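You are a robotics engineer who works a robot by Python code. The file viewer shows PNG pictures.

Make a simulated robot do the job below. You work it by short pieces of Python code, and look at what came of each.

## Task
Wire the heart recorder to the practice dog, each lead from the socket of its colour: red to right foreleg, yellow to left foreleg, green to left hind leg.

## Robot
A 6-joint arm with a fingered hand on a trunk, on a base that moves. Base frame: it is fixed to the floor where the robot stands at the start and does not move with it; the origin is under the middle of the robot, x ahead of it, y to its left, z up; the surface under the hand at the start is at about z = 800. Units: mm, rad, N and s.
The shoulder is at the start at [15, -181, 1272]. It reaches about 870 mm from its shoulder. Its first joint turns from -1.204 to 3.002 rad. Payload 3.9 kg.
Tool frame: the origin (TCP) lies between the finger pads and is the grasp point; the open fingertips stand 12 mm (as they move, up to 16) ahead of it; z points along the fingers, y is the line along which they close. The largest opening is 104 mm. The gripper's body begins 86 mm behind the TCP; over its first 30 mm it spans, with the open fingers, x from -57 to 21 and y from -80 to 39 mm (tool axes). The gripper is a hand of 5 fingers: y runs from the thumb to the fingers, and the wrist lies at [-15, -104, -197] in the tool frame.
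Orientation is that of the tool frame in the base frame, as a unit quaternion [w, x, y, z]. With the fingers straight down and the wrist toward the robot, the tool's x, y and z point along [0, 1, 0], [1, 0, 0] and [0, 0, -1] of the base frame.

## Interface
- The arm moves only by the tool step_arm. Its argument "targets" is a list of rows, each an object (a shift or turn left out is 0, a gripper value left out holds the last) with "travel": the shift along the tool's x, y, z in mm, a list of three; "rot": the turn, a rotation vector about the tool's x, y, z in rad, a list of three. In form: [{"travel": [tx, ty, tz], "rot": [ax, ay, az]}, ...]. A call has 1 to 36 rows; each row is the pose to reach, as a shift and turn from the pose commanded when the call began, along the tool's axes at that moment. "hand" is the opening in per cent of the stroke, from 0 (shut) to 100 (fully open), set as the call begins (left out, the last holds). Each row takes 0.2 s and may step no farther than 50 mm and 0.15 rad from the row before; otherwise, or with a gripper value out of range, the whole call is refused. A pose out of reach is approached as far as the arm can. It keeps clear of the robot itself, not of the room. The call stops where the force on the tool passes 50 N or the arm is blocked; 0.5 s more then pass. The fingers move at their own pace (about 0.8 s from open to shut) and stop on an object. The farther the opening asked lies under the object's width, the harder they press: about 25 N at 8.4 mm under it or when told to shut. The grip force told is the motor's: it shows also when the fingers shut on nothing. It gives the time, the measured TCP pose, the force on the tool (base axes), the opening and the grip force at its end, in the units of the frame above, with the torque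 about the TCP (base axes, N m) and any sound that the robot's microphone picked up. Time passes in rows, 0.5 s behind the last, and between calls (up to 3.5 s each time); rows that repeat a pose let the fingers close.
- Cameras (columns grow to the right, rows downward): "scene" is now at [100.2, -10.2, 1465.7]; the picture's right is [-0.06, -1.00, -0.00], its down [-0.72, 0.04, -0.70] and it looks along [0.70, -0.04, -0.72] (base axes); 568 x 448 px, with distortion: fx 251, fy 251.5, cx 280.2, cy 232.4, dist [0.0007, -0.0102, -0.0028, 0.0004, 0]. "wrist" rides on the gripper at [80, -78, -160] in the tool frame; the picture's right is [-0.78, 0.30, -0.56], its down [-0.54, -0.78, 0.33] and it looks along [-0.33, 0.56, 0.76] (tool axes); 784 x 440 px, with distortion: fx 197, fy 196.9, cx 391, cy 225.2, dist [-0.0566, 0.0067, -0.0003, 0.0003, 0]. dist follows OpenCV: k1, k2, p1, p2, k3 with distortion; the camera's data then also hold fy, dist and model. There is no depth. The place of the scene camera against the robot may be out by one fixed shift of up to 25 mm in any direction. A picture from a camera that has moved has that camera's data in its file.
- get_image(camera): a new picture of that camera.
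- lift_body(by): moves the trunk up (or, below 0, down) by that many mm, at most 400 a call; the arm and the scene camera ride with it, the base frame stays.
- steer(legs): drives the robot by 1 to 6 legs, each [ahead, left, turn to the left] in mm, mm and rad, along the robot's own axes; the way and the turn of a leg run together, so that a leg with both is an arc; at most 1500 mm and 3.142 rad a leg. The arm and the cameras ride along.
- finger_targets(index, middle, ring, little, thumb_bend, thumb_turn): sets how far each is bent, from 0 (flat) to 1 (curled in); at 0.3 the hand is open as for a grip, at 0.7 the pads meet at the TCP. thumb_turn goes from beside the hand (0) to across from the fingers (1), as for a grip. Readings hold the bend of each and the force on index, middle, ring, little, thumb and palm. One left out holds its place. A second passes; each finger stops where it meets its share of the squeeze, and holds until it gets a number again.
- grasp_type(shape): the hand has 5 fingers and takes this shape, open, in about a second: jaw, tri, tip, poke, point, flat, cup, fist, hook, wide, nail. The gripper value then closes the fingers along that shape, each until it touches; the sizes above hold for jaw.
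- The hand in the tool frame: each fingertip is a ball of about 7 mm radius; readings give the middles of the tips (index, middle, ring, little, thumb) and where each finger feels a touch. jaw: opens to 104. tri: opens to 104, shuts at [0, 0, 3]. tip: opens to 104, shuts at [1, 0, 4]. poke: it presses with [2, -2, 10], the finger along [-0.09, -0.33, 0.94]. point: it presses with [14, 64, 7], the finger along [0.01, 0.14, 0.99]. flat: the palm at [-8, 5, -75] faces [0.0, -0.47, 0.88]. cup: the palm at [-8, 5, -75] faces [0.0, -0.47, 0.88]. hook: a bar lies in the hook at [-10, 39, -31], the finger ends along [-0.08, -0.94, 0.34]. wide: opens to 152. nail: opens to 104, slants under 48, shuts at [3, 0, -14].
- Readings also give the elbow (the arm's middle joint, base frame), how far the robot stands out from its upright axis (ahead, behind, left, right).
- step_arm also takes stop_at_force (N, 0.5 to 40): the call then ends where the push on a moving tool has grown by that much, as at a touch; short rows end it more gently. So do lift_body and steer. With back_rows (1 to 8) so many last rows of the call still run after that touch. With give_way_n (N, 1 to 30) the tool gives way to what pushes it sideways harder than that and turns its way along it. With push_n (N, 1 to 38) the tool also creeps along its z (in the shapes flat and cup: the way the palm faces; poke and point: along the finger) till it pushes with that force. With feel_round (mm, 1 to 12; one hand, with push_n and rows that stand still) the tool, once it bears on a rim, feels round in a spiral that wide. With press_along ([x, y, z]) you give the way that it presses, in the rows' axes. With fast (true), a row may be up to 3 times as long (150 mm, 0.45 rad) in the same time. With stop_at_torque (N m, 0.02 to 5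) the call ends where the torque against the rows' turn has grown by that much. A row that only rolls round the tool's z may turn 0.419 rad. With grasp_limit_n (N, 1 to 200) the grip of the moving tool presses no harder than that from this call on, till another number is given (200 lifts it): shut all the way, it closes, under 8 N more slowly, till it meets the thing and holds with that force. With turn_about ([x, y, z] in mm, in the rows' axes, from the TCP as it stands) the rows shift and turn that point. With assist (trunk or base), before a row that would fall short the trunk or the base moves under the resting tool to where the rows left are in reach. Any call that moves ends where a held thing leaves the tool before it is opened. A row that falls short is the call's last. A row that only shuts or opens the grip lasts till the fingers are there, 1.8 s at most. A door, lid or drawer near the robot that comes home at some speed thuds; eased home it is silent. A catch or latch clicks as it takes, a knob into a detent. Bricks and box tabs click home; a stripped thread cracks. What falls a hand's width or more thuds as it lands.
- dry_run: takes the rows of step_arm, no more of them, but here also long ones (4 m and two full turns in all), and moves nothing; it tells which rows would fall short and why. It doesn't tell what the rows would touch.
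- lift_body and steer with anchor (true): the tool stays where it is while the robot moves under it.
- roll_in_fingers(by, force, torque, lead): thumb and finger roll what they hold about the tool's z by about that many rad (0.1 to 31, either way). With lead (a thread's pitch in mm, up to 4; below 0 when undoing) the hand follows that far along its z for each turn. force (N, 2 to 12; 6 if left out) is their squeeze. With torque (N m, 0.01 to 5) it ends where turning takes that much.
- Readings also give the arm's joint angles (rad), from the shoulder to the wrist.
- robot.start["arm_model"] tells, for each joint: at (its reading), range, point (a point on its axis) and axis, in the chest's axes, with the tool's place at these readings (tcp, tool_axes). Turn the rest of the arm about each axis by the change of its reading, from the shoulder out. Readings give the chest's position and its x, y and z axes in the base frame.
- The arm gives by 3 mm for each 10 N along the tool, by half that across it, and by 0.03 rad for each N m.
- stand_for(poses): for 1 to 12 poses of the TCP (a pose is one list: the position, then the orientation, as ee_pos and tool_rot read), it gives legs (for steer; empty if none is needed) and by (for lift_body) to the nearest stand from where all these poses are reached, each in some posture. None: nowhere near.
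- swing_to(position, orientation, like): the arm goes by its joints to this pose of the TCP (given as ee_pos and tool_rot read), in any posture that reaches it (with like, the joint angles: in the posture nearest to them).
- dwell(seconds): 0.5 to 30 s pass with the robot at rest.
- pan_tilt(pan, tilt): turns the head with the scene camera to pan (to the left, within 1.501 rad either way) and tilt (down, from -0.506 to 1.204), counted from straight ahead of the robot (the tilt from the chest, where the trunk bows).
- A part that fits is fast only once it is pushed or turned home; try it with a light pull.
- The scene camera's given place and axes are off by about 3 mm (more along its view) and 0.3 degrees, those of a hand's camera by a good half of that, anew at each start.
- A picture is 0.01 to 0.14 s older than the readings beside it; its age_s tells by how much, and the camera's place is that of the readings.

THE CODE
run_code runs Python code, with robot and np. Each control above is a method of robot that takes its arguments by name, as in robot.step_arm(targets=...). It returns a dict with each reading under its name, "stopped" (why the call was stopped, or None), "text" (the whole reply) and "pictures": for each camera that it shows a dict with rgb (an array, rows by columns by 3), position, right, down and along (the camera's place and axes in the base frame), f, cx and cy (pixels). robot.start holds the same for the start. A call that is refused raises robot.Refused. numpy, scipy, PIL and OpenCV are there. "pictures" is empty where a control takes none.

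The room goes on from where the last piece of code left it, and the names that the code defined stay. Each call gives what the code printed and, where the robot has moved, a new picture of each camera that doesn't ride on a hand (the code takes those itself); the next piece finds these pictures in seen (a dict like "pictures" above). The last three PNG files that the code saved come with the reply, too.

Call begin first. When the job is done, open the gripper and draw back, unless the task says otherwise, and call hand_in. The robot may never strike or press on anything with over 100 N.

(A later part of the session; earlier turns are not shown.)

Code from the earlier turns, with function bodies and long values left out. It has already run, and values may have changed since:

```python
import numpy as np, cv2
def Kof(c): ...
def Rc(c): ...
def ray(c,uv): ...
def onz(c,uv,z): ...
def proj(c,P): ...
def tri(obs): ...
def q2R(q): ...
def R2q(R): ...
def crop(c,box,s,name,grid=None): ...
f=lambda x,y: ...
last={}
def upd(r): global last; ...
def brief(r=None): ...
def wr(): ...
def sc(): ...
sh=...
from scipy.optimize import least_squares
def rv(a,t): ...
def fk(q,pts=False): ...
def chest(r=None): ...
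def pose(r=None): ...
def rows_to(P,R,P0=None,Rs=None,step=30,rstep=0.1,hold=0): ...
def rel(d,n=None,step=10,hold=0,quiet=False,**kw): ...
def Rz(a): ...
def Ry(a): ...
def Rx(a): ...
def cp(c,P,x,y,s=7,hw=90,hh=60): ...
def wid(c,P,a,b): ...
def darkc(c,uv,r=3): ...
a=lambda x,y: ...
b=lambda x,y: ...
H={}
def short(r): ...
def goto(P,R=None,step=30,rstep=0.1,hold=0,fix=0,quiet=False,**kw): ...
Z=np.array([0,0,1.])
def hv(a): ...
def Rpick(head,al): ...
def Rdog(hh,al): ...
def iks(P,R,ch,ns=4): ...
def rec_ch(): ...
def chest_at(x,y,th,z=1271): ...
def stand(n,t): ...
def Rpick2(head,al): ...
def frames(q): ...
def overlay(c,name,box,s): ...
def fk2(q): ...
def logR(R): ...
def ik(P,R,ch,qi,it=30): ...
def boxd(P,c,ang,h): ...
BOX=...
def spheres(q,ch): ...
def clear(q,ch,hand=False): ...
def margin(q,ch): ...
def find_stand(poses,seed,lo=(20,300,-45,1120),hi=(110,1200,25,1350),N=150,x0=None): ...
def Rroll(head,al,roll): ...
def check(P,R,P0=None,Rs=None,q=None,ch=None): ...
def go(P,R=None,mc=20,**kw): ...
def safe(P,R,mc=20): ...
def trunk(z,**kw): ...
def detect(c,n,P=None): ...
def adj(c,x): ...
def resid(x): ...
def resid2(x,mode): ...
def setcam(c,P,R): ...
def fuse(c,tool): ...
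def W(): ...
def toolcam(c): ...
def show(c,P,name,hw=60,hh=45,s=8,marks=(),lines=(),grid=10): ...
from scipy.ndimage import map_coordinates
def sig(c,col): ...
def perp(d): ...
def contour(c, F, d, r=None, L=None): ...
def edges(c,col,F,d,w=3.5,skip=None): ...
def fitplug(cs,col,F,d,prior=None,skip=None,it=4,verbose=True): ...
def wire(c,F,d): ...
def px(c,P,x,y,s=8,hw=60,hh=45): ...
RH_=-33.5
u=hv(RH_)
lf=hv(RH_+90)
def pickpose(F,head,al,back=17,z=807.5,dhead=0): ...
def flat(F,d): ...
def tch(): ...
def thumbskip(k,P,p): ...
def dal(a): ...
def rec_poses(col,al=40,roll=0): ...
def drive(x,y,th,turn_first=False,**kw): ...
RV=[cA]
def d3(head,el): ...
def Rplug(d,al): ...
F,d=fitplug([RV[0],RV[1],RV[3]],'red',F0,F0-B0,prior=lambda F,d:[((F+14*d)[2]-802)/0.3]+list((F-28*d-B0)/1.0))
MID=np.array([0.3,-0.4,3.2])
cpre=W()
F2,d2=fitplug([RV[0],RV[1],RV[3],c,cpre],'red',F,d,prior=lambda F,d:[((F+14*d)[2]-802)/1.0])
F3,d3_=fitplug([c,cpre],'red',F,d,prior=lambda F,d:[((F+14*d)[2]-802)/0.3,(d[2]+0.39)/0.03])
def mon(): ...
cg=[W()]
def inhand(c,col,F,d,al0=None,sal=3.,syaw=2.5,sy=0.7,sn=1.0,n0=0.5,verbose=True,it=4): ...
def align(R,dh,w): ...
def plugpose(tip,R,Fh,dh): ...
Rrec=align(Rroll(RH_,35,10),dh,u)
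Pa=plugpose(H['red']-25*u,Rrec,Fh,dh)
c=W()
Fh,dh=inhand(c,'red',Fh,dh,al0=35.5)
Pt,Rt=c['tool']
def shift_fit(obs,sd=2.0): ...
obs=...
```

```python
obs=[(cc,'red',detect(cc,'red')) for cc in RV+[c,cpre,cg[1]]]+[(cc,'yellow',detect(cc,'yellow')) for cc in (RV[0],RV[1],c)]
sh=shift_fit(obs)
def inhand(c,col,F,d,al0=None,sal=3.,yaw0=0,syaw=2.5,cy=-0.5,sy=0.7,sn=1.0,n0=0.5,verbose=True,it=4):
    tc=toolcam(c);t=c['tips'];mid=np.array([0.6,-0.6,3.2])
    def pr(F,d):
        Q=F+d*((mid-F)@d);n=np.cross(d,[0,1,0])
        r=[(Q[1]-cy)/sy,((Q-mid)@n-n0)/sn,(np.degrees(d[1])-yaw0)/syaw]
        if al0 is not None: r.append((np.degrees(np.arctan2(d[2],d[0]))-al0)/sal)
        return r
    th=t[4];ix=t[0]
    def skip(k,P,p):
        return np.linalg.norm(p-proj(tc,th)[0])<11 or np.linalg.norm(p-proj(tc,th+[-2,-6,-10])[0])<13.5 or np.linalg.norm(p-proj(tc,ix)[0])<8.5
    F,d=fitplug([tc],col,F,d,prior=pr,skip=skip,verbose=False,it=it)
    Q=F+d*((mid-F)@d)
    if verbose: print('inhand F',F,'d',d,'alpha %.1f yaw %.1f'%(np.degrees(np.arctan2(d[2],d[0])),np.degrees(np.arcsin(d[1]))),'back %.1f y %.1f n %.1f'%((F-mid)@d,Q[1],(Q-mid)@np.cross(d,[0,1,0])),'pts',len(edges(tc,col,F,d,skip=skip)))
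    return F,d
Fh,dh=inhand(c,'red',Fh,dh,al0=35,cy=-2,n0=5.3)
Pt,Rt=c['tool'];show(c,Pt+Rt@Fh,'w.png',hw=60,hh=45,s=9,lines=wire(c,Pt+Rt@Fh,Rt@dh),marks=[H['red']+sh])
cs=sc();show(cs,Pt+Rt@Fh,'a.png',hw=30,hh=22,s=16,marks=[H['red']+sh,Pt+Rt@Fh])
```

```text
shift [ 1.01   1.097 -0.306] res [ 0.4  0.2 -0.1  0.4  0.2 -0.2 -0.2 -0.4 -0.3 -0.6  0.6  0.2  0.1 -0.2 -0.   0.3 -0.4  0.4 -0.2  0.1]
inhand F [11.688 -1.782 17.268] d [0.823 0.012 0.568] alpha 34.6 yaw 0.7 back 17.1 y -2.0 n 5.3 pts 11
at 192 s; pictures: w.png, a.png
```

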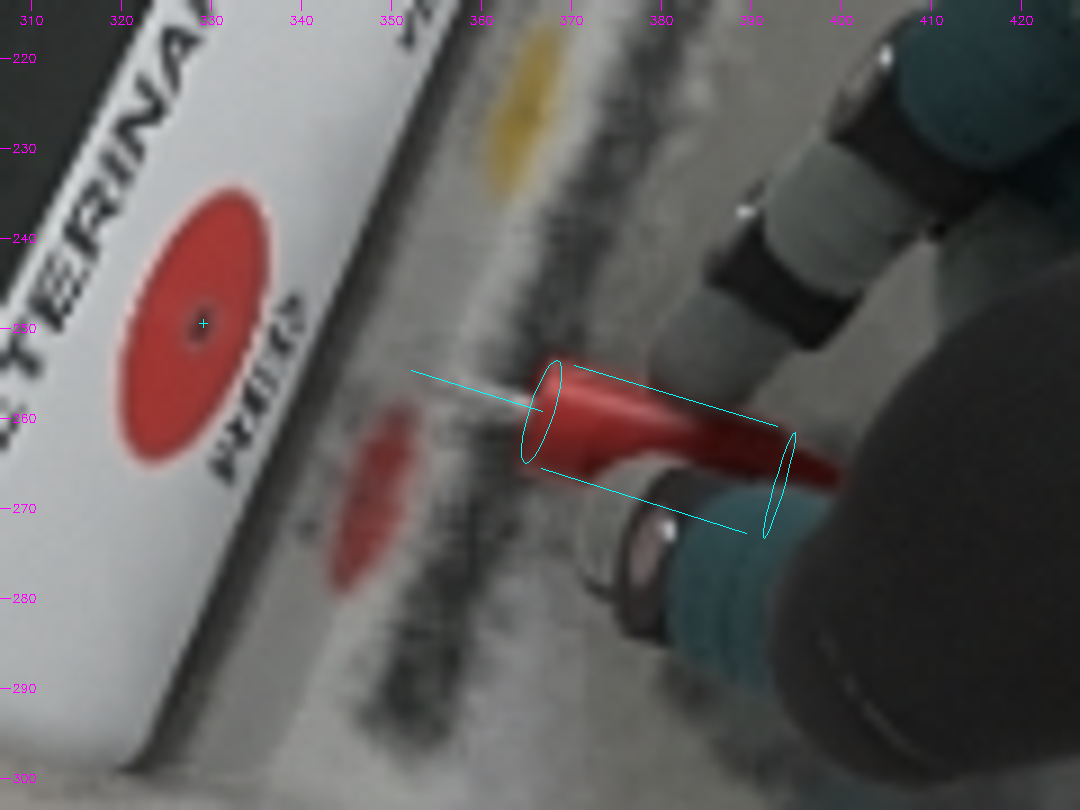

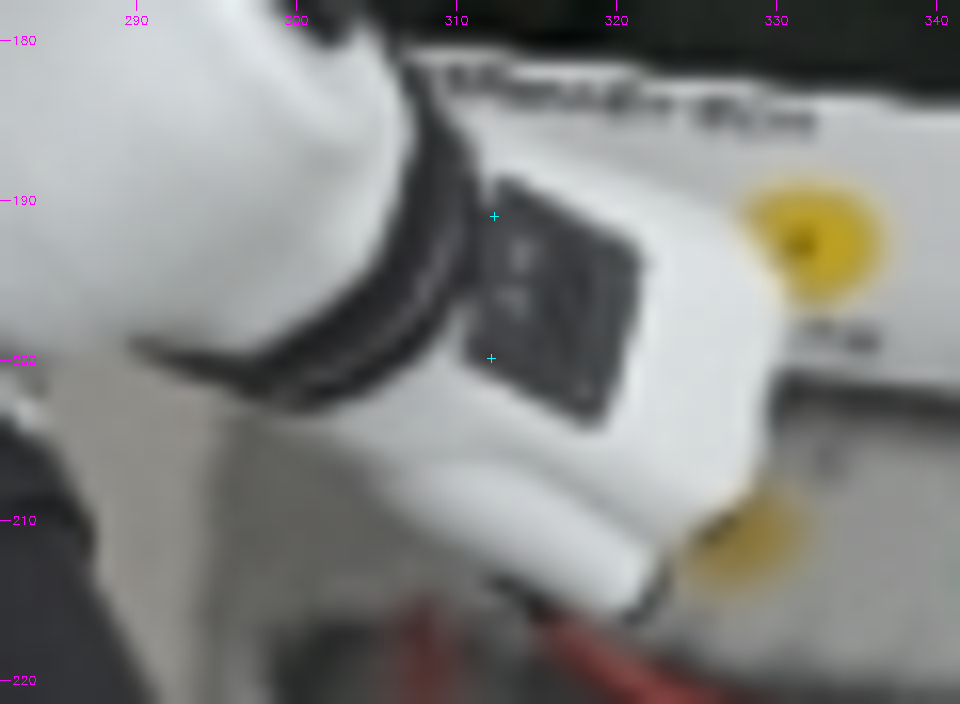

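```python
PIN=16.
def holepos(c,n,Pr):
    uv=detect(c,n,Pr);o,dd=ray(c,uv);return o+dd*((Pr-o)@dd)
def err(c,n,Pr,ax,det=True):
    Pt,Rt=c['tool'];tip=Pt+Rt@(Fh+PIN*dh);h=holepos(c,n,Pr) if det else Pr
    e=h-tip;g=e@ax;el=e-g*ax;print('gap %.1f lateral'%g,el,'| left %.1f up %.1f'%(el@lf,el[2]),'axis err %.1f deg'%np.degrees(np.arccos(np.clip((Rt@dh)@ax,-1,1))));return g,el
def view(c,name,Pr=None,s=12,hw=40,hh=30,wf=True):
    Pt,Rt=c['tool'];return show(c,Pt+Rt@(Fh+4*dh),name,hw=hw,hh=hh,s=s,lines=wire(c,Pt+Rt@Fh,Rt@dh)[:4] if wf else (),marks=[Pt+Rt@(Fh+PIN*dh)]+([Pr] if Pr is not None else []))
Hr=H['red']+sh
g,el=err(c,'red',Hr,u)
rel(el+(g-8)*u,step=5,hold=3,quiet=True);mon()
c=W();Fh,dh=inhand(c,'red',Fh,dh,al0=35,cy=-2,n0=5.3);g,el=err(c,'red',Hr,u)
view(c,'w.png',Hr)
```

```text
gap 23.8 lateral [1.459 2.205 3.034] | left 2.6 up 3.0 axis err 1.2 deg
t 193.9 open 4.6 gf 8.6 ff 7.7 7.7 I [1.0, 8.3, 3.9] [-0.3, 4.1, 4.9] T [0.3, -13.1, 2.6] [-1.1, -7.8, 5.9] 
inhand F [11.61  -1.748 17.272] d [0.821 0.013 0.57 ] alpha 34.8 yaw 0.7 back 17.1 y -2.0 n 5.3 pts 8
gap 7.3 lateral [ 0.537  0.811 -1.109] | left 1.0 up -1.1 axis err 1.0 deg
at 194 s; pictures: scene, w.png
```

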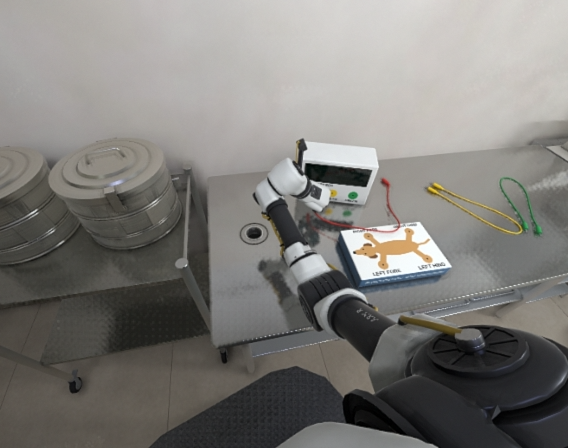

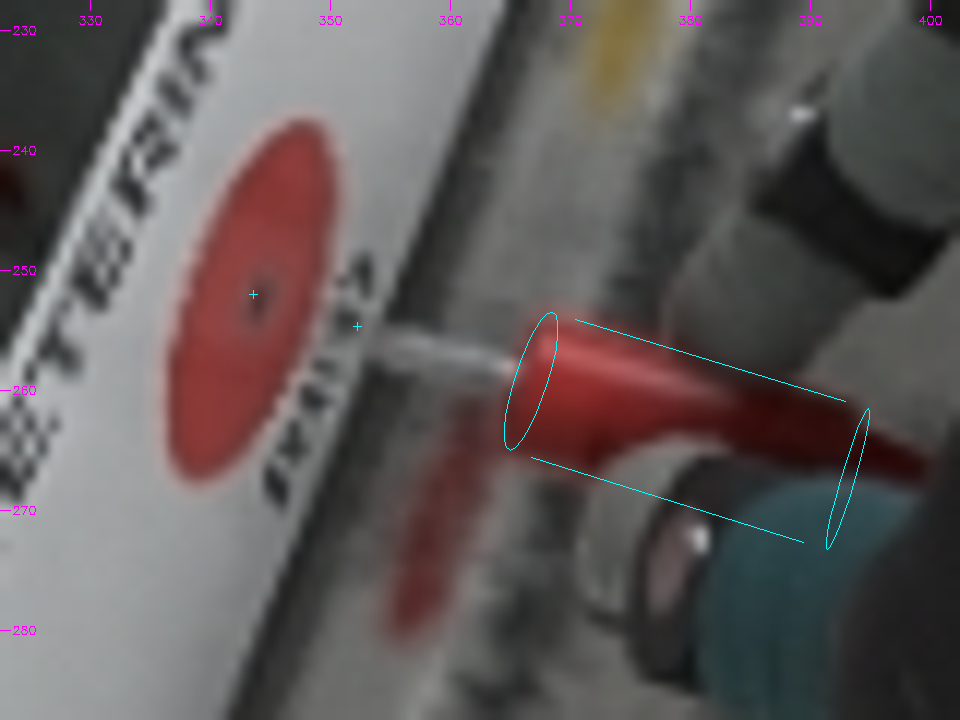

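```python
rel(0.3*lf-0.6*Z+3*u,step=3,hold=2,quiet=True)
c1=W();err(c1,'red',Hr,u);view(c1,'v0.png',Hr,wf=False)
r=rel(12*u,step=0.7,stop_at_force=2.5);mon()
c=W();err(c,'red',Hr,u,det=False);view(c,'w.png',Hr)
```

```text
t 195.3 stop: stopped in row 4: the held thing left the tool; the commanded pose is now the measured one pos [955.2, 626.7, 848.2] x [ 0.622 -0.537  0.57 ] z [ 0.564 -0.198 -0.802] F [-0.5, -0.5, 0.2] T [0.0, -0.01, 0.02] open 0.0 gf 10.0 ff [0.1, 0.0, 0.1, 0.0, 0.0, 0.0] q [0.682, 0.175, 0.0, 1.159, -0.564, -1.59, 2.311]
    ['mean force: [-0.16, 0.13, -0.21]', "joints allow a turn about the tool's z of: [0.873, -5.061]", 'stopped in row 4: the held thing left the tool; the commanded pose is now the measured one']
gap 2.2 lateral [ 0.155  0.234 -0.007] | left 0.3 up -0.0 axis err 1.0 deg
t 199.1 stop: None pos [964.9, 621.3, 848.2] x [ 0.622 -0.537  0.57 ] z [ 0.564 -0.198 -0.802] F [-0.1, -0.3, 0.5] T [0.01, 0.02, 0.01] open 0.0 gf 20.5 ff [0.0, 0.0, 0.1, 0.0, 0.1, 0.1] q [0.717, 0.183, 0.0, 1.093, -0.559, -1.559, 2.32]
    ["joints allow a turn about the tool's z of: [0.873, -4.887]"]
t 199.1 open 0.0 gf 20.5 ff 0.0 0.1 I [3.9, -8.6, 0.2] None T [-6.1, 3.6, -0.5] None 
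gap -6.9 lateral [-0.719 -1.086  1.009] | left -1.3 up 1.0 axis err 1.0 deg
at 199 s; pictures: scene, v0.png, w.png
```

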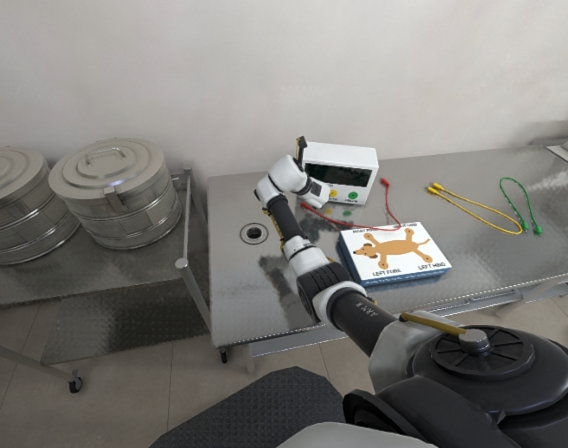

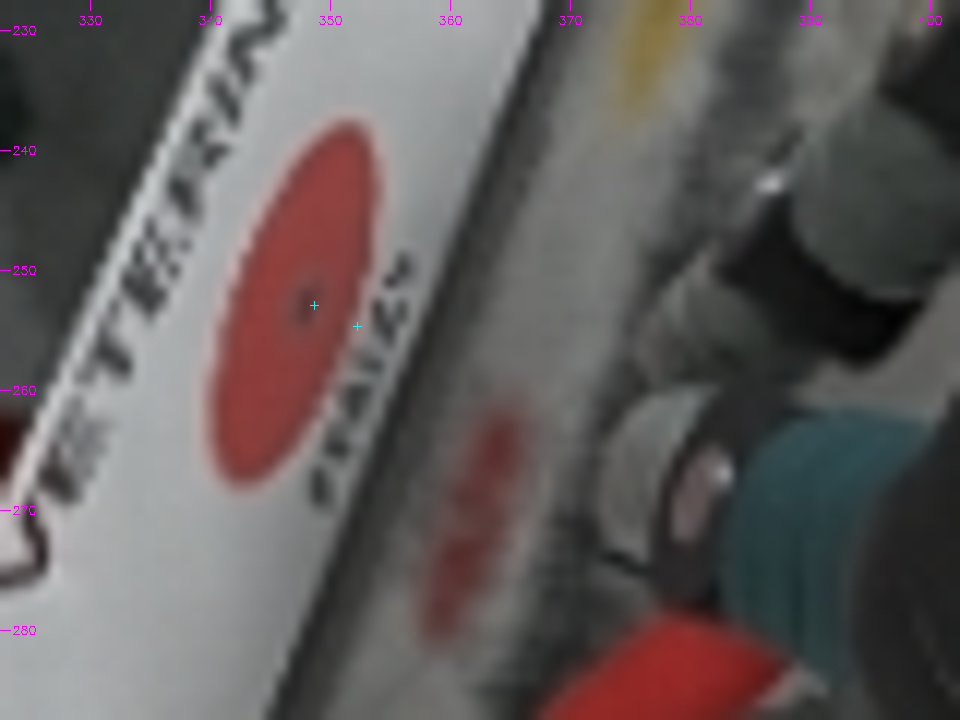

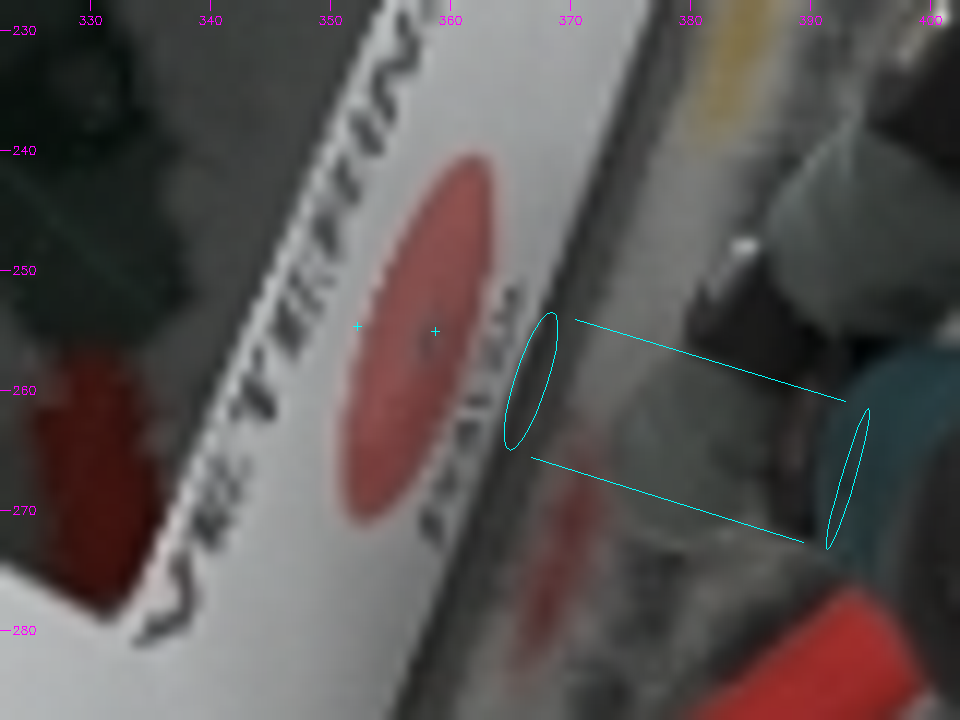

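```python
rel(-25*u+25*Z,step=10,quiet=True)
upd(robot.step_arm(targets=[{}]*4,hand=30))
go([890,610,890],Rpick(0,30),hold=3);RV=[W()]
crop(RV[0],(0,0,784,440),2,'w.png',50)
go([900,600,885],Rpick(70,15),hold=3);RV.append(W())
crop(RV[1],(200,120,520,400),4,'v1.png',20)
```

```text
t 204.3 stop: None pos [890.4, 610.6, 891.6] x [ 0.868 -0.003  0.497] z [ 0.497  0.003 -0.868] F [0.4, 0.3, 0.0] T [-0.02, 0.01, 0.0] open 34.5 gf 0.0 ff [0.1, 0.1, 0.0, 0.0, 0.0, 0.1] q [0.363, 0.405, 0.0, 1.742, -0.271, -1.587, 1.7]
    ['mean force: [-0.15, -0.05, 0.03]', "joints allow a turn about the tool's z of: [0.698, -1.745]"]
t 207.5 stop: None pos [898.4, 600.2, 884.6] x [0.327 0.909 0.258] z [ 0.092  0.242 -0.966] F [0.3, -1.2, 0.0] T [0.02, 0.0, -0.01] open 34.5 gf 0.1 ff [0.1, 0.0, 0.0, 0.0, 0.0, 0.1] q [0.318, 0.852, 0.0, 1.672, 0.77, -1.203, 0.56]
    ['mean force: [-0.1, 0.09, 0.05]', "joints allow a turn about the tool's z of: [1.745, -1.396]"]
at 208 s; pictures: scene, w.png, v1.png
```

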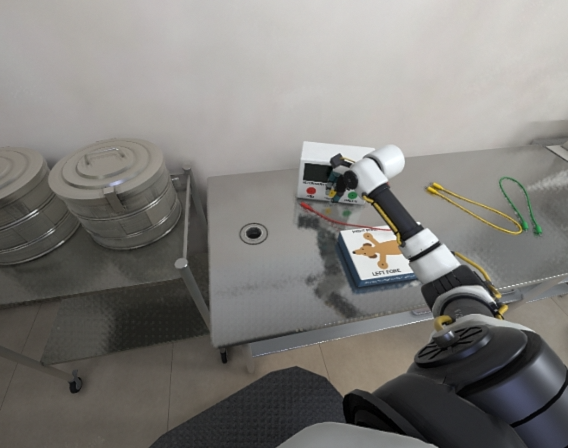

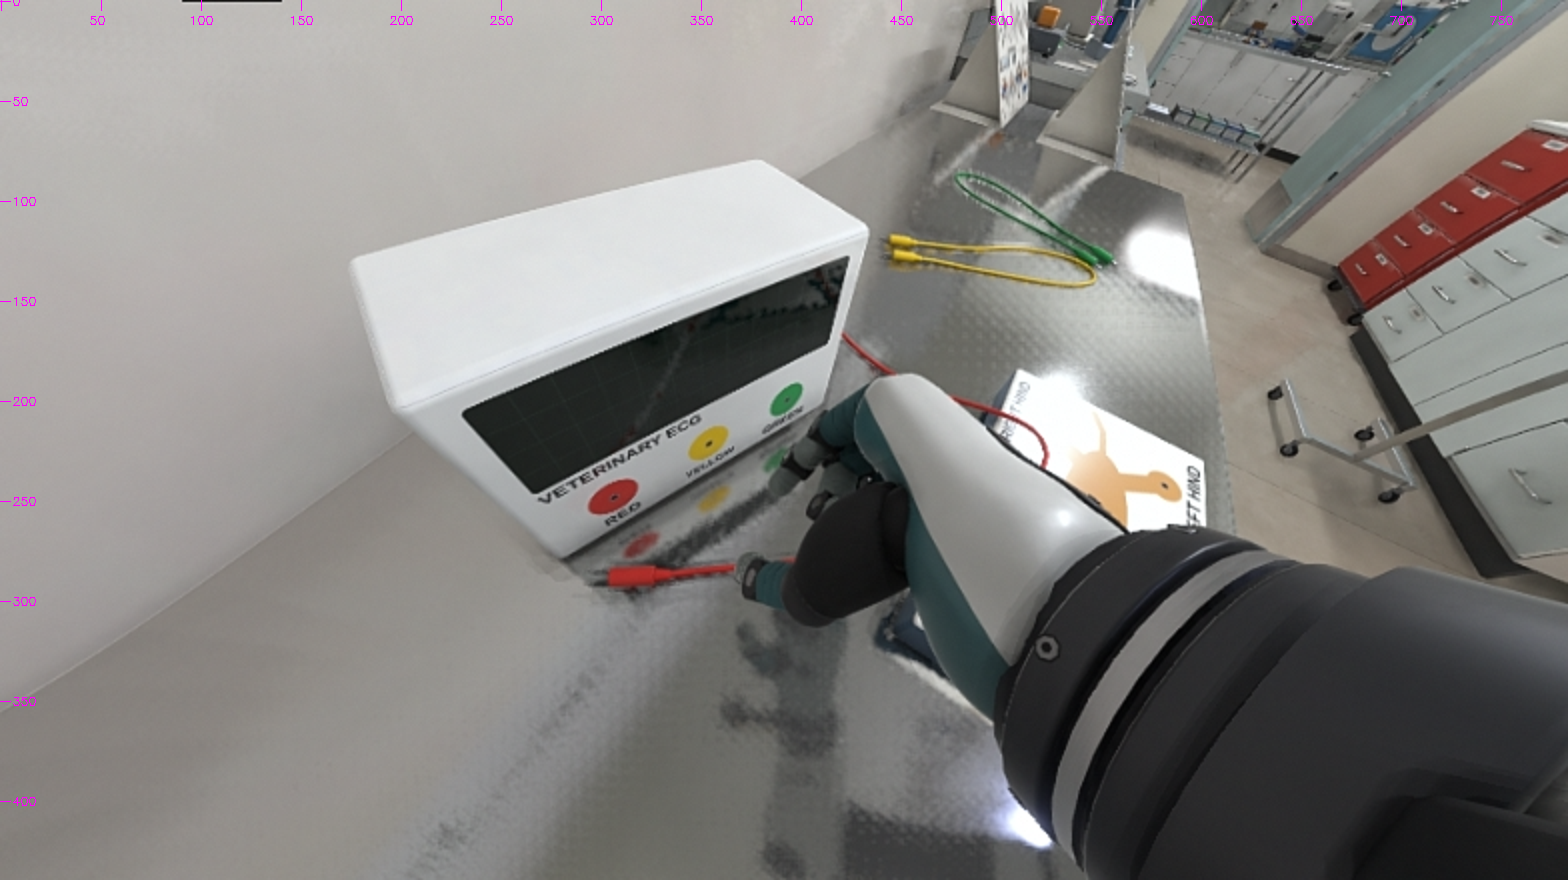

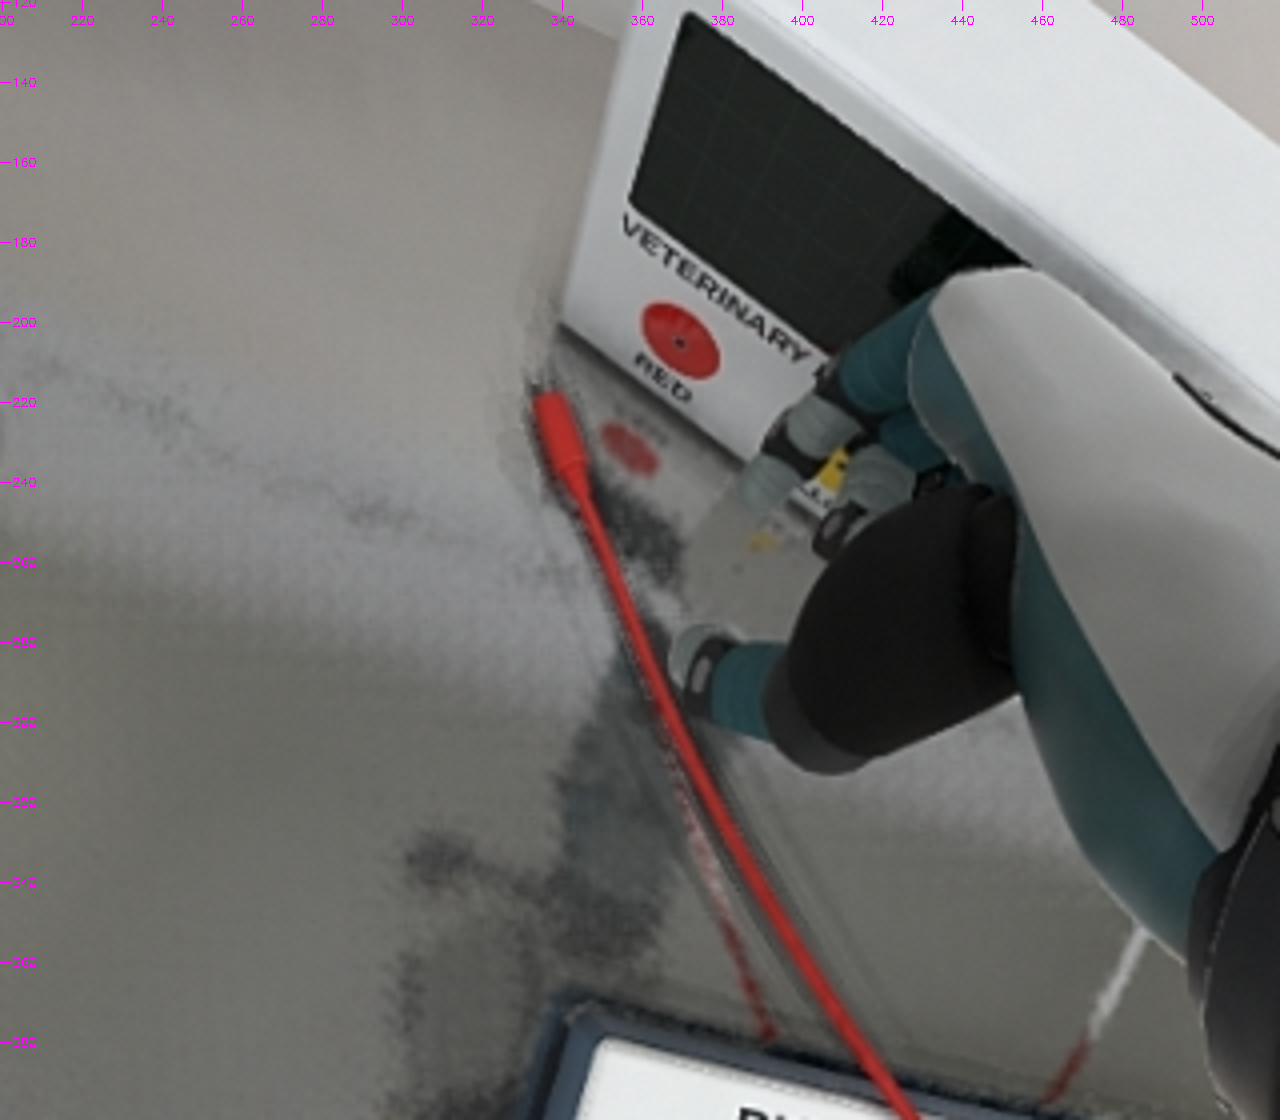

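```python
F0,e=tri([(RV[0],(611/2-.5,576/2-.5)),(RV[1],(200+548/4-.5,120+403/4-.5))]);B0,e2=tri([(RV[0],(654/2-.5,575/2-.5)),(RV[1],(200+570/4-.5,120+467/4-.5))]);print(F0,e,B0,e2)
F,d=fitplug(RV,'red',F0,F0-B0,prior=lambda F,d:[(F[2]-806)/1,d[2]/0.1])
print('to face',(Hr-F)@u,'along face',(F-Hr)@lf)
HS=[([.5,16,4],7),([3,26,-10],8),([7,38,-25],9),([11,47,-58],13),([-10,30,-20],9),([-10,50,-60],13),([-27,28,-26],9),([-29,47,-64],13),([-42,22,-38],8),([-46,38,-70],12),([0,-17,2],9),([-1,-30,-17],10),([0,-37,-50],15),([4,-27,-85],19),([-12,15,-88],34)]
HC=np.array([h[0] for h in HS],float);HRr=np.array([h[1] for h in HS])
def hclear(P,R):
    C=P+HC@R.T;out={}
    for n in('rec','dog','table'):
        dd=boxd(C,*BOX[n])-HRr
        if n=='table': dd[[0,10]]=99
        out[n]=(round(dd.min()),int(dd.argmin()))
    return out
for al in(0,15,25,35):
    R=Rplug(d,al);P=F-18*d-R@MID+[0,0,2];q,e=ik(P,R,chest(),[.5,.3,0,1.4,-.2,-1.4,1.3]);print(al,hclear(P,R),clear(q,chest()),e<2e-3,q.round(2))
```

```text
[983.267 645.382 801.036] [0.81, 0.81] [956.035 636.121 806.362] [0.32, 0.32]
fit F [981.115 645.758 804.833] d [ 0.93   0.341 -0.138] head 20.1 elev -8.0 n [25, 25] rms 0.11 bias -0.24
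to face 28.271202951240543 along face 27.598667927699623
0 {'rec': (-25, 3), 'dog': (131, 8), 'table': (14, 1)} (28, 'rec', 13) True [ 0.89  0.18  0.    0.75 -0.52 -1.43  1.13]
15 {'rec': (-15, 3), 'dog': (121, 8), 'table': (15, 1)} (46, 'rec', 13) True [ 0.69  0.24  0.    1.1  -0.36 -1.38  1.21]
25 {'rec': (-9, 3), 'dog': (109, 14), 'table': (15, 1)} (57, 'rec', 13) True [ 0.58  0.28  0.    1.26 -0.26 -1.29  1.3 ]
35 {'rec': (-3, 3), 'dog': (95, 14), 'table': (14, 6)} (64, 'table', 13) True [ 0.47  0.32  0.    1.37 -0.19 -1.16  1.42]
at 208 s; pictures: none, as the robot has not moved
```

```python
def snap(c,col,uv,r=4):
    S=cv2.GaussianBlur(sig(c,col),(0,0),1.0);u_,v_=uv
    gx=np.arange(-r,r+.01,.25);best=None
    p=cv2.getRectSubPix(S.astype(np.float32),(2*r+5,2*r+5),(float(u_),float(v_)));gy_,gx_=np.gradient(p);M=np.array([[(gx_*gx_).sum(),(gx_*gy_).sum()],[(gx_*gy_).sum(),(gy_*gy_).sum()]])
    n=np.linalg.eigh(M)[1][:,1];v=map_coordinates(S,[v_+gx*n[1],u_+gx*n[0]],order=1);w=np.clip(v-0.6*v.max(),0,None)
    return np.array(uv)+n*(w@gx)/w.sum()
def cordpt(cA,cB,col,uv,zr=(799,880)):
    uv=snap(cA,col,uv);zs=np.arange(zr[0],zr[1],.25);o,dd=ray(cA,uv);Ps=o+np.outer((zs-o[2])/dd[2],dd)
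    q=proj(cB,Ps);S=cv2.GaussianBlur(sig(cB,col),(0,0),1.0);v=map_coordinates(S,[q[:,1],q[:,0]],order=1);w=np.clip(v-0.75*v.max(),0,None)
    return (w@Ps)/w.sum(),round(v.max()),round(w.sum()/w.max()*.25,1)
go([900,560,890],Rpick(25,20),hold=3,quiet=True);RV.append(W())
crop(RV[2],(200,160,560,440),4,'v2.png',20)
for x,y in[(606,545),(635,620),(668,700),(705,780),(750,870),(800,950)]:
    print(cordpt(RV[1],RV[2],'red',(200+x/4,120+y/4)),cordpt(RV[1],RV[0],'red',(200+x/4,120+y/4)))
```

```text
(array([929.1  , 622.102, 802.08 ]), 91, np.float64(5.6)) (array([919.442, 625.997, 828.906]), 86, np.float64(53.6))
(array([904.41 , 610.744, 801.694]), 93, np.float64(4.4)) (array([897.798, 615.498, 826.814]), 1, np.float64(1.5))
(array([879.099, 599.335, 802.508]), 96, np.float64(6.3)) (array([874.301, 606.149, 831.576]), 32, np.float64(12.5))
(array([855.372, 587.277, 805.231]), 94, np.float64(11.6)) (array([850.948, 604.509, 865.777]), 1, np.float64(5.0))
(array([830.832, 575.128, 813.562]), 94, np.float64(12.3)) (array([830.885, 575.865, 815.705]), 0, np.float64(11.0))
(array([810.647, 564.876, 822.945]), 91, np.float64(10.5)) (array([810.083, 562.847, 817.889]), 1, np.float64(7.8))
at 210 s; pictures: scene, v2.png
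```

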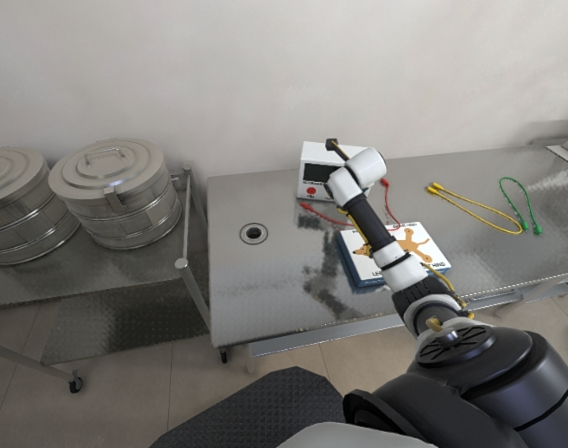

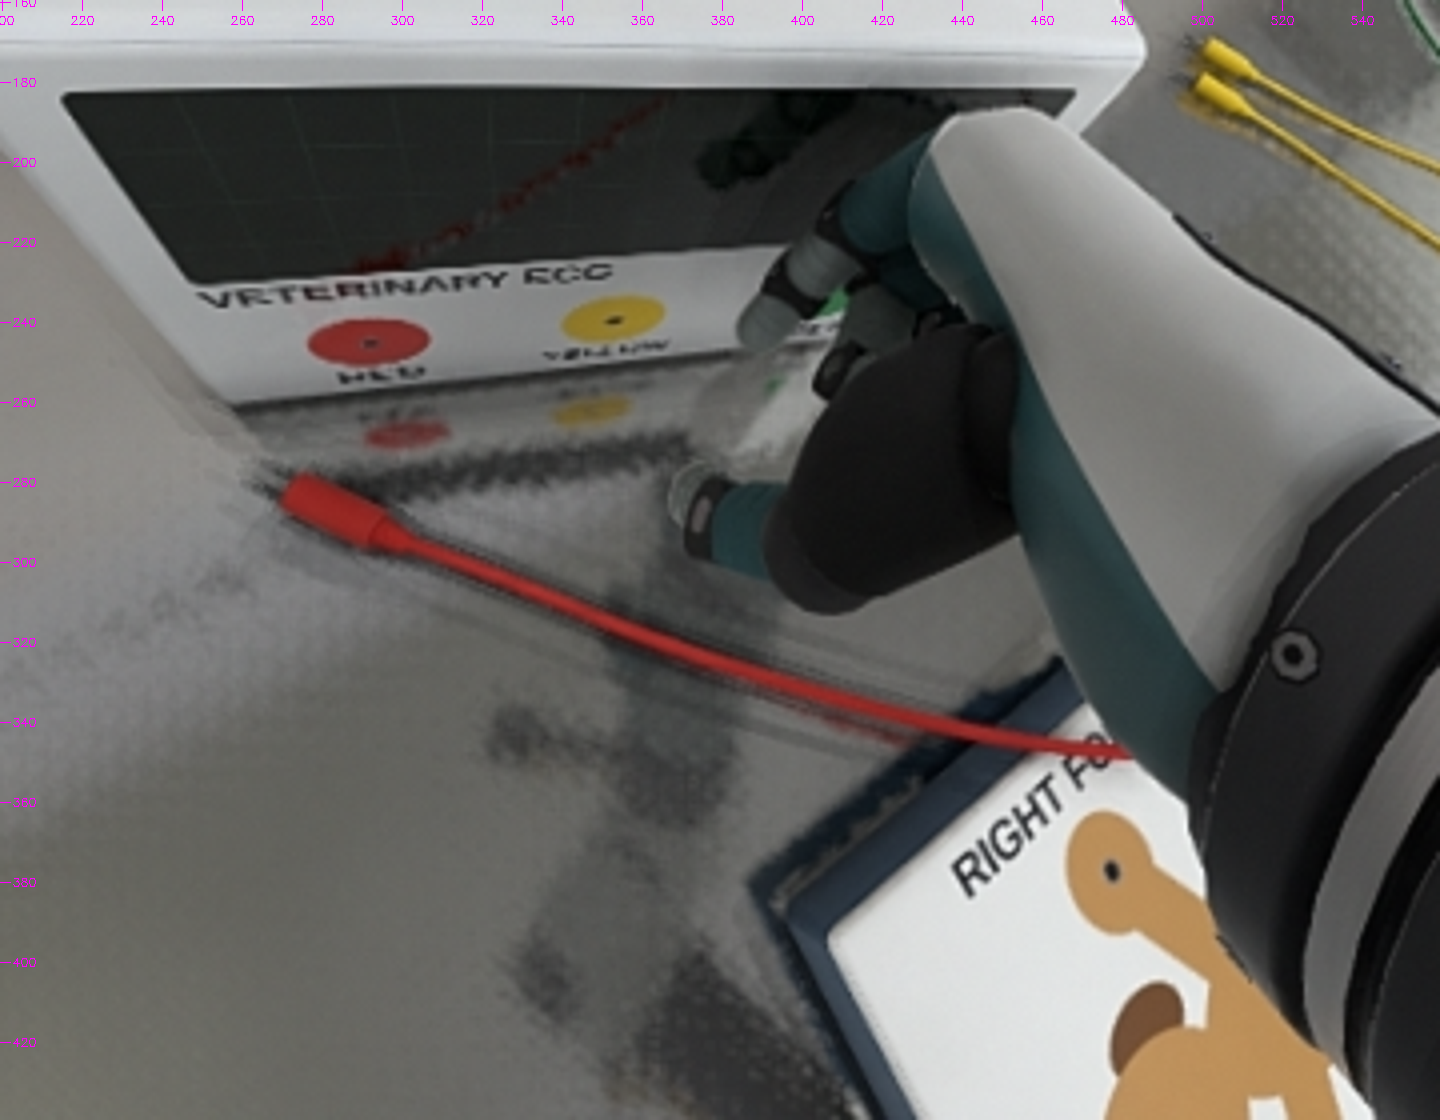

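```python
Cc=np.array([818,568.6,819.5]);R=Rpick(27,-5);P=Cc.copy()
print(hclear(P,R))
go(P+[0,0,45],R,quiet=True);go(P,R,step=5,hold=2,stop_at_force=3)
c=W();show(toolcam(c),[0,0,0],'v0.png',hw=60,hh=45,s=8,marks=[[0,0,0]])
upd(robot.step_arm(targets=[{}]*8,hand=0,grasp_limit_n=8));mon()
c=W();show(toolcam(c),[0,0,0],'v1.png',hw=60,hh=45,s=8)
```

```text
{'rec': (59, 3), 'dog': (1, 11), 'table': (21, 1)}
t 213.8 stop: None pos [819.4, 568.2, 819.7] x [ 0.887  0.452 -0.09 ] z [-0.081 -0.04  -0.996] F [0.4, 1.0, -0.4] T [0.02, -0.03, 0.03] open 34.5 gf 0.0 ff [0.0, 0.0, 0.0, 0.1, 0.0, 0.0] q [0.288, 0.532, 0.0, 1.644, -0.087, -1.642, 1.04]
    ['mean force: [-0.07, -0.56, -0.57]', "joints allow a turn about the tool's z of: [1.047, -2.793]"]
t 217.5 open 0.1 gf 7.4 ff 0.1 0.1 I [1.8, 2.9, 3.8] None T [0.3, -3.9, 3.0] None
at 218 s; pictures: scene, v0.png, v1.png
```

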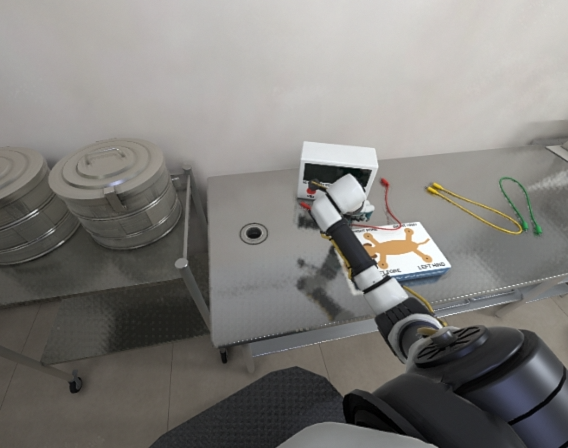

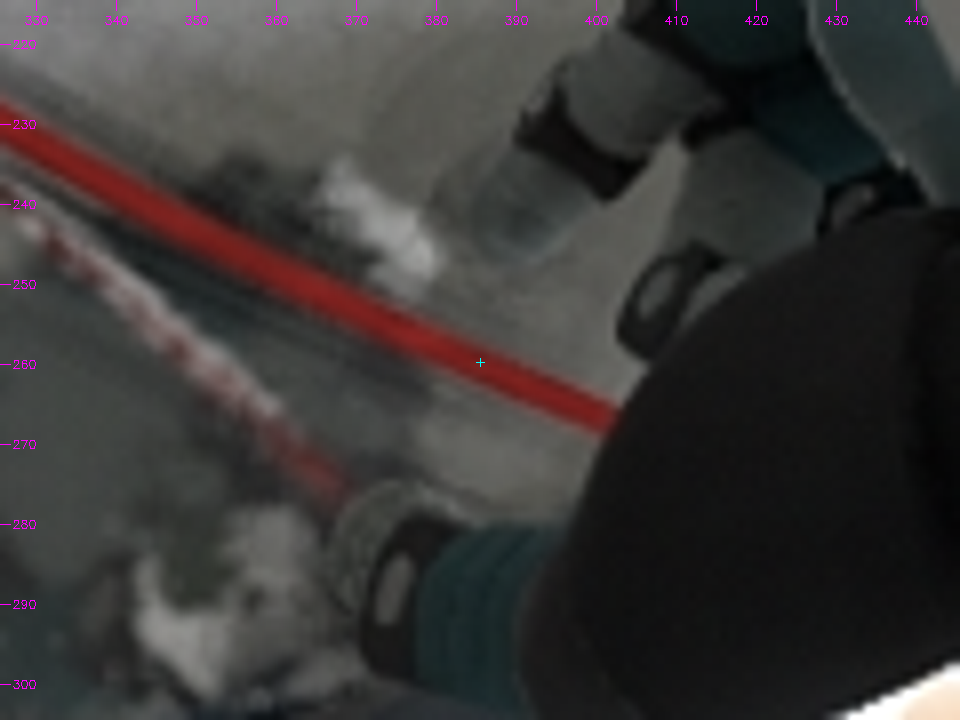

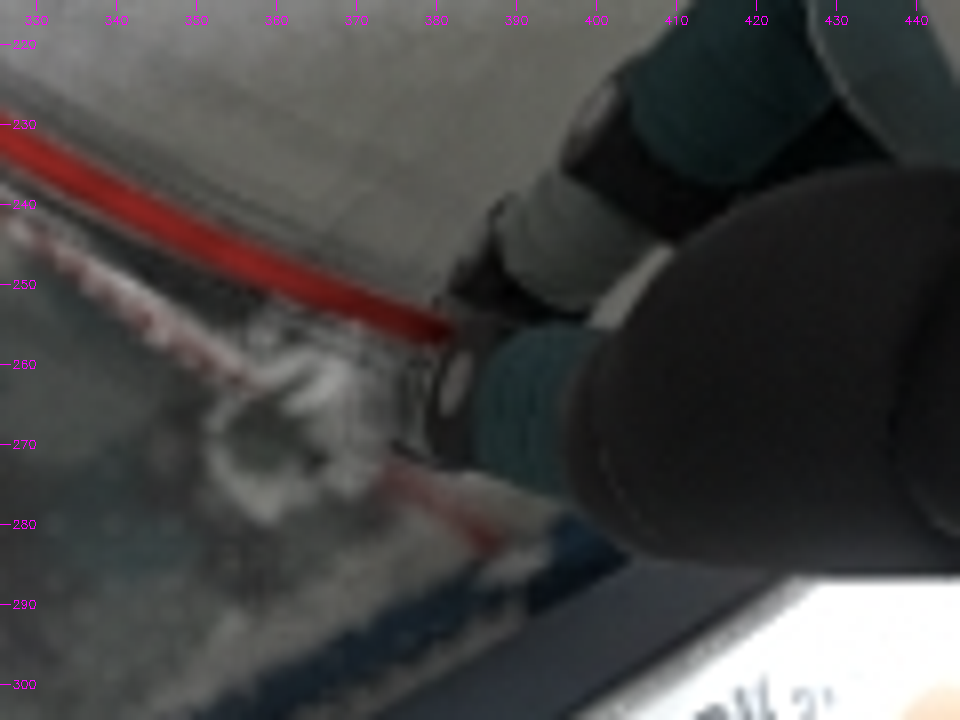

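```python
upd(robot.step_arm(targets=[{}]*5,hand=30));cA=W()
rel([0,0,35],quiet=True)
go([850,520,870],Rpick(27,0),hold=3,quiet=True);cB=W()
go([830,625,870],Rpick(15,0),hold=3,quiet=True);cC=W()
for Q in([850,585,806],[835,577,812],[818,568.6,819.5],[808,563.5,824]):
    uv=proj(cB,Q)[0];print(cordpt(cB,cA,'red',uv),cordpt(cB,cC,'red',uv))
show(cB,Cc,'v0.png',hw=90,hh=60,s=5);show(cC,Cc,'v1.png',hw=90,hh=60,s=5)
```

```text
(array([852.924, 583.372, 812.794]), 71, np.float64(5.6)) (array([853.04 , 583.524, 813.59 ]), 73, np.float64(7.6))
(array([838.2  , 575.419, 818.252]), 81, np.float64(5.0)) (array([838.452, 575.687, 819.397]), 79, np.float64(6.8))
(array([822.038, 567.593, 827.076]), 79, np.float64(5.5)) (array([827.157, 572.262, 843.631]), 0, np.float64(1.5))
(array([813.005, 563.207, 832.713]), 73, np.float64(4.7)) (array([814.018, 564.076, 835.495]), 44, np.float64(6.4))
at 223 s; pictures: scene, v0.png, v1.png
```

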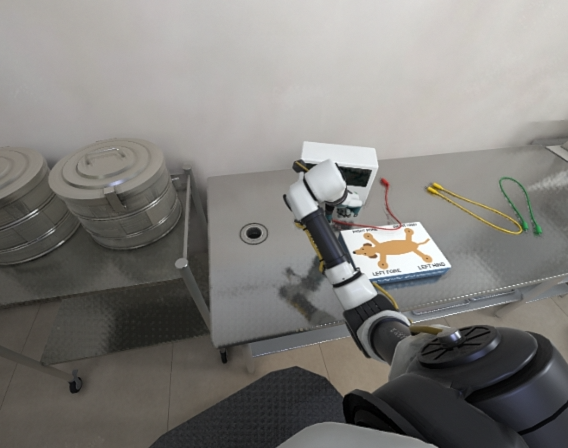

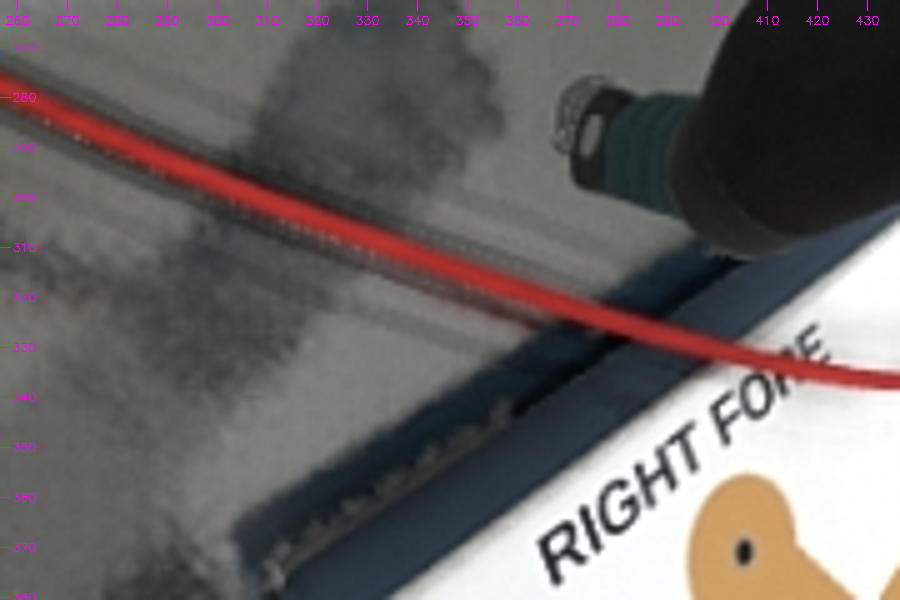

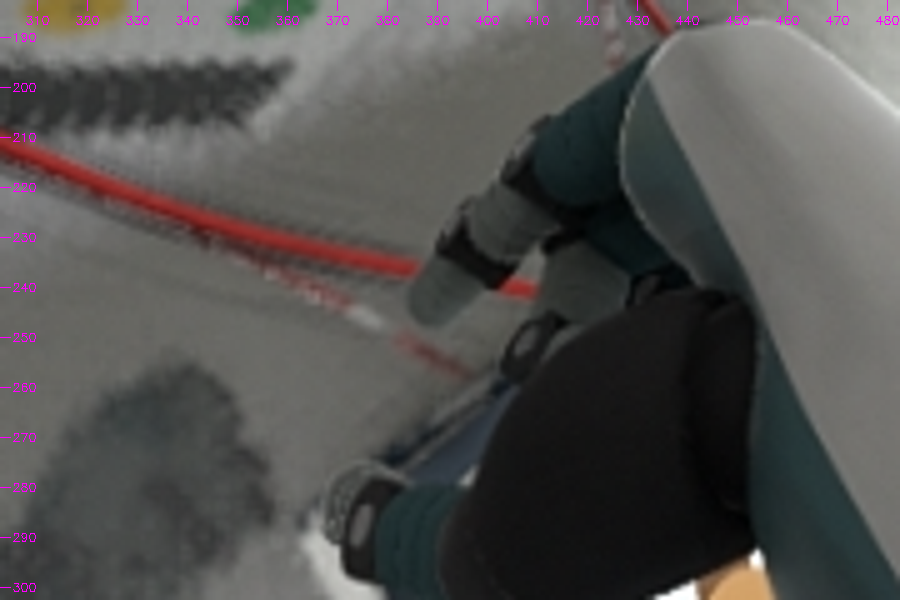

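```python
Cc=np.array([838.3,575.5,818.8]);R=Rpick(27,0);P=Cc-R@[0.5,-0.5,2.5]
go(P+[0,0,40],R,quiet=True);go(P,R,step=5,hold=2,fix=1,stop_at_force=3)
upd(robot.step_arm(targets=[{}]*8,hand=0,grasp_limit_n=6));mon()
c=W();show(toolcam(c),[0,0,0],'v1.png',hw=60,hh=45,s=8)
```

```text
t 226.9 stop: None pos [835.7, 573.8, 821.4] x [ 0.892  0.451 -0.005] z [-0.002 -0.007 -1.   ] F [0.2, 0.0, -0.5] T [0.03, 0.0, -0.01] open 30.4 gf 0.1 ff [0.0, 0.0, 0.0, 0.0, 0.0, 0.0] q [0.293, 0.532, 0.0, 1.646, -0.061, -1.588, 1.093]
    ['mean force: [0.02, 0.02, 0.01]', "joints allow a turn about the tool's z of: [1.047, -2.618]"]
t 229.8 open 0.0 gf 5.8 ff 0.0 0.1 I [1.3, 6.6, 5.4] None T [0.3, -7.6, 3.9] None
at 230 s; pictures: scene, v1.png
```

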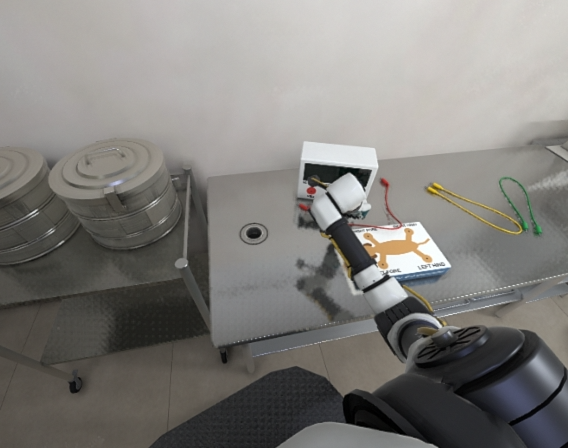

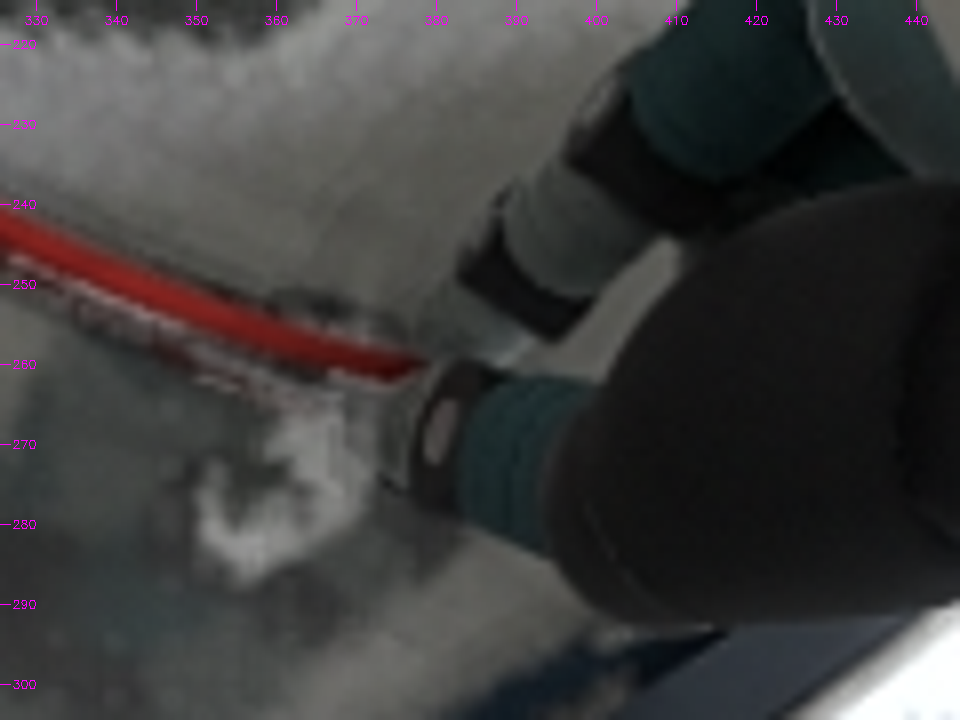

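```python
c0=W()
rel(-20*hv(27)+15*Z,step=5,hold=2,quiet=True);mon()
c=W();show(c0,F,'v0.png',hw=100,hh=60,s=5,marks=[F]);show(c,F,'v1.png',hw=100,hh=60,s=5,marks=[F])
```

```text
t 232.8 open 0.0 gf 5.5 ff 0.0 0.0 I [1.3, 6.6, 5.4] None T [0.3, -7.6, 3.9] None
at 233 s; pictures: scene, v0.png, v1.png
```

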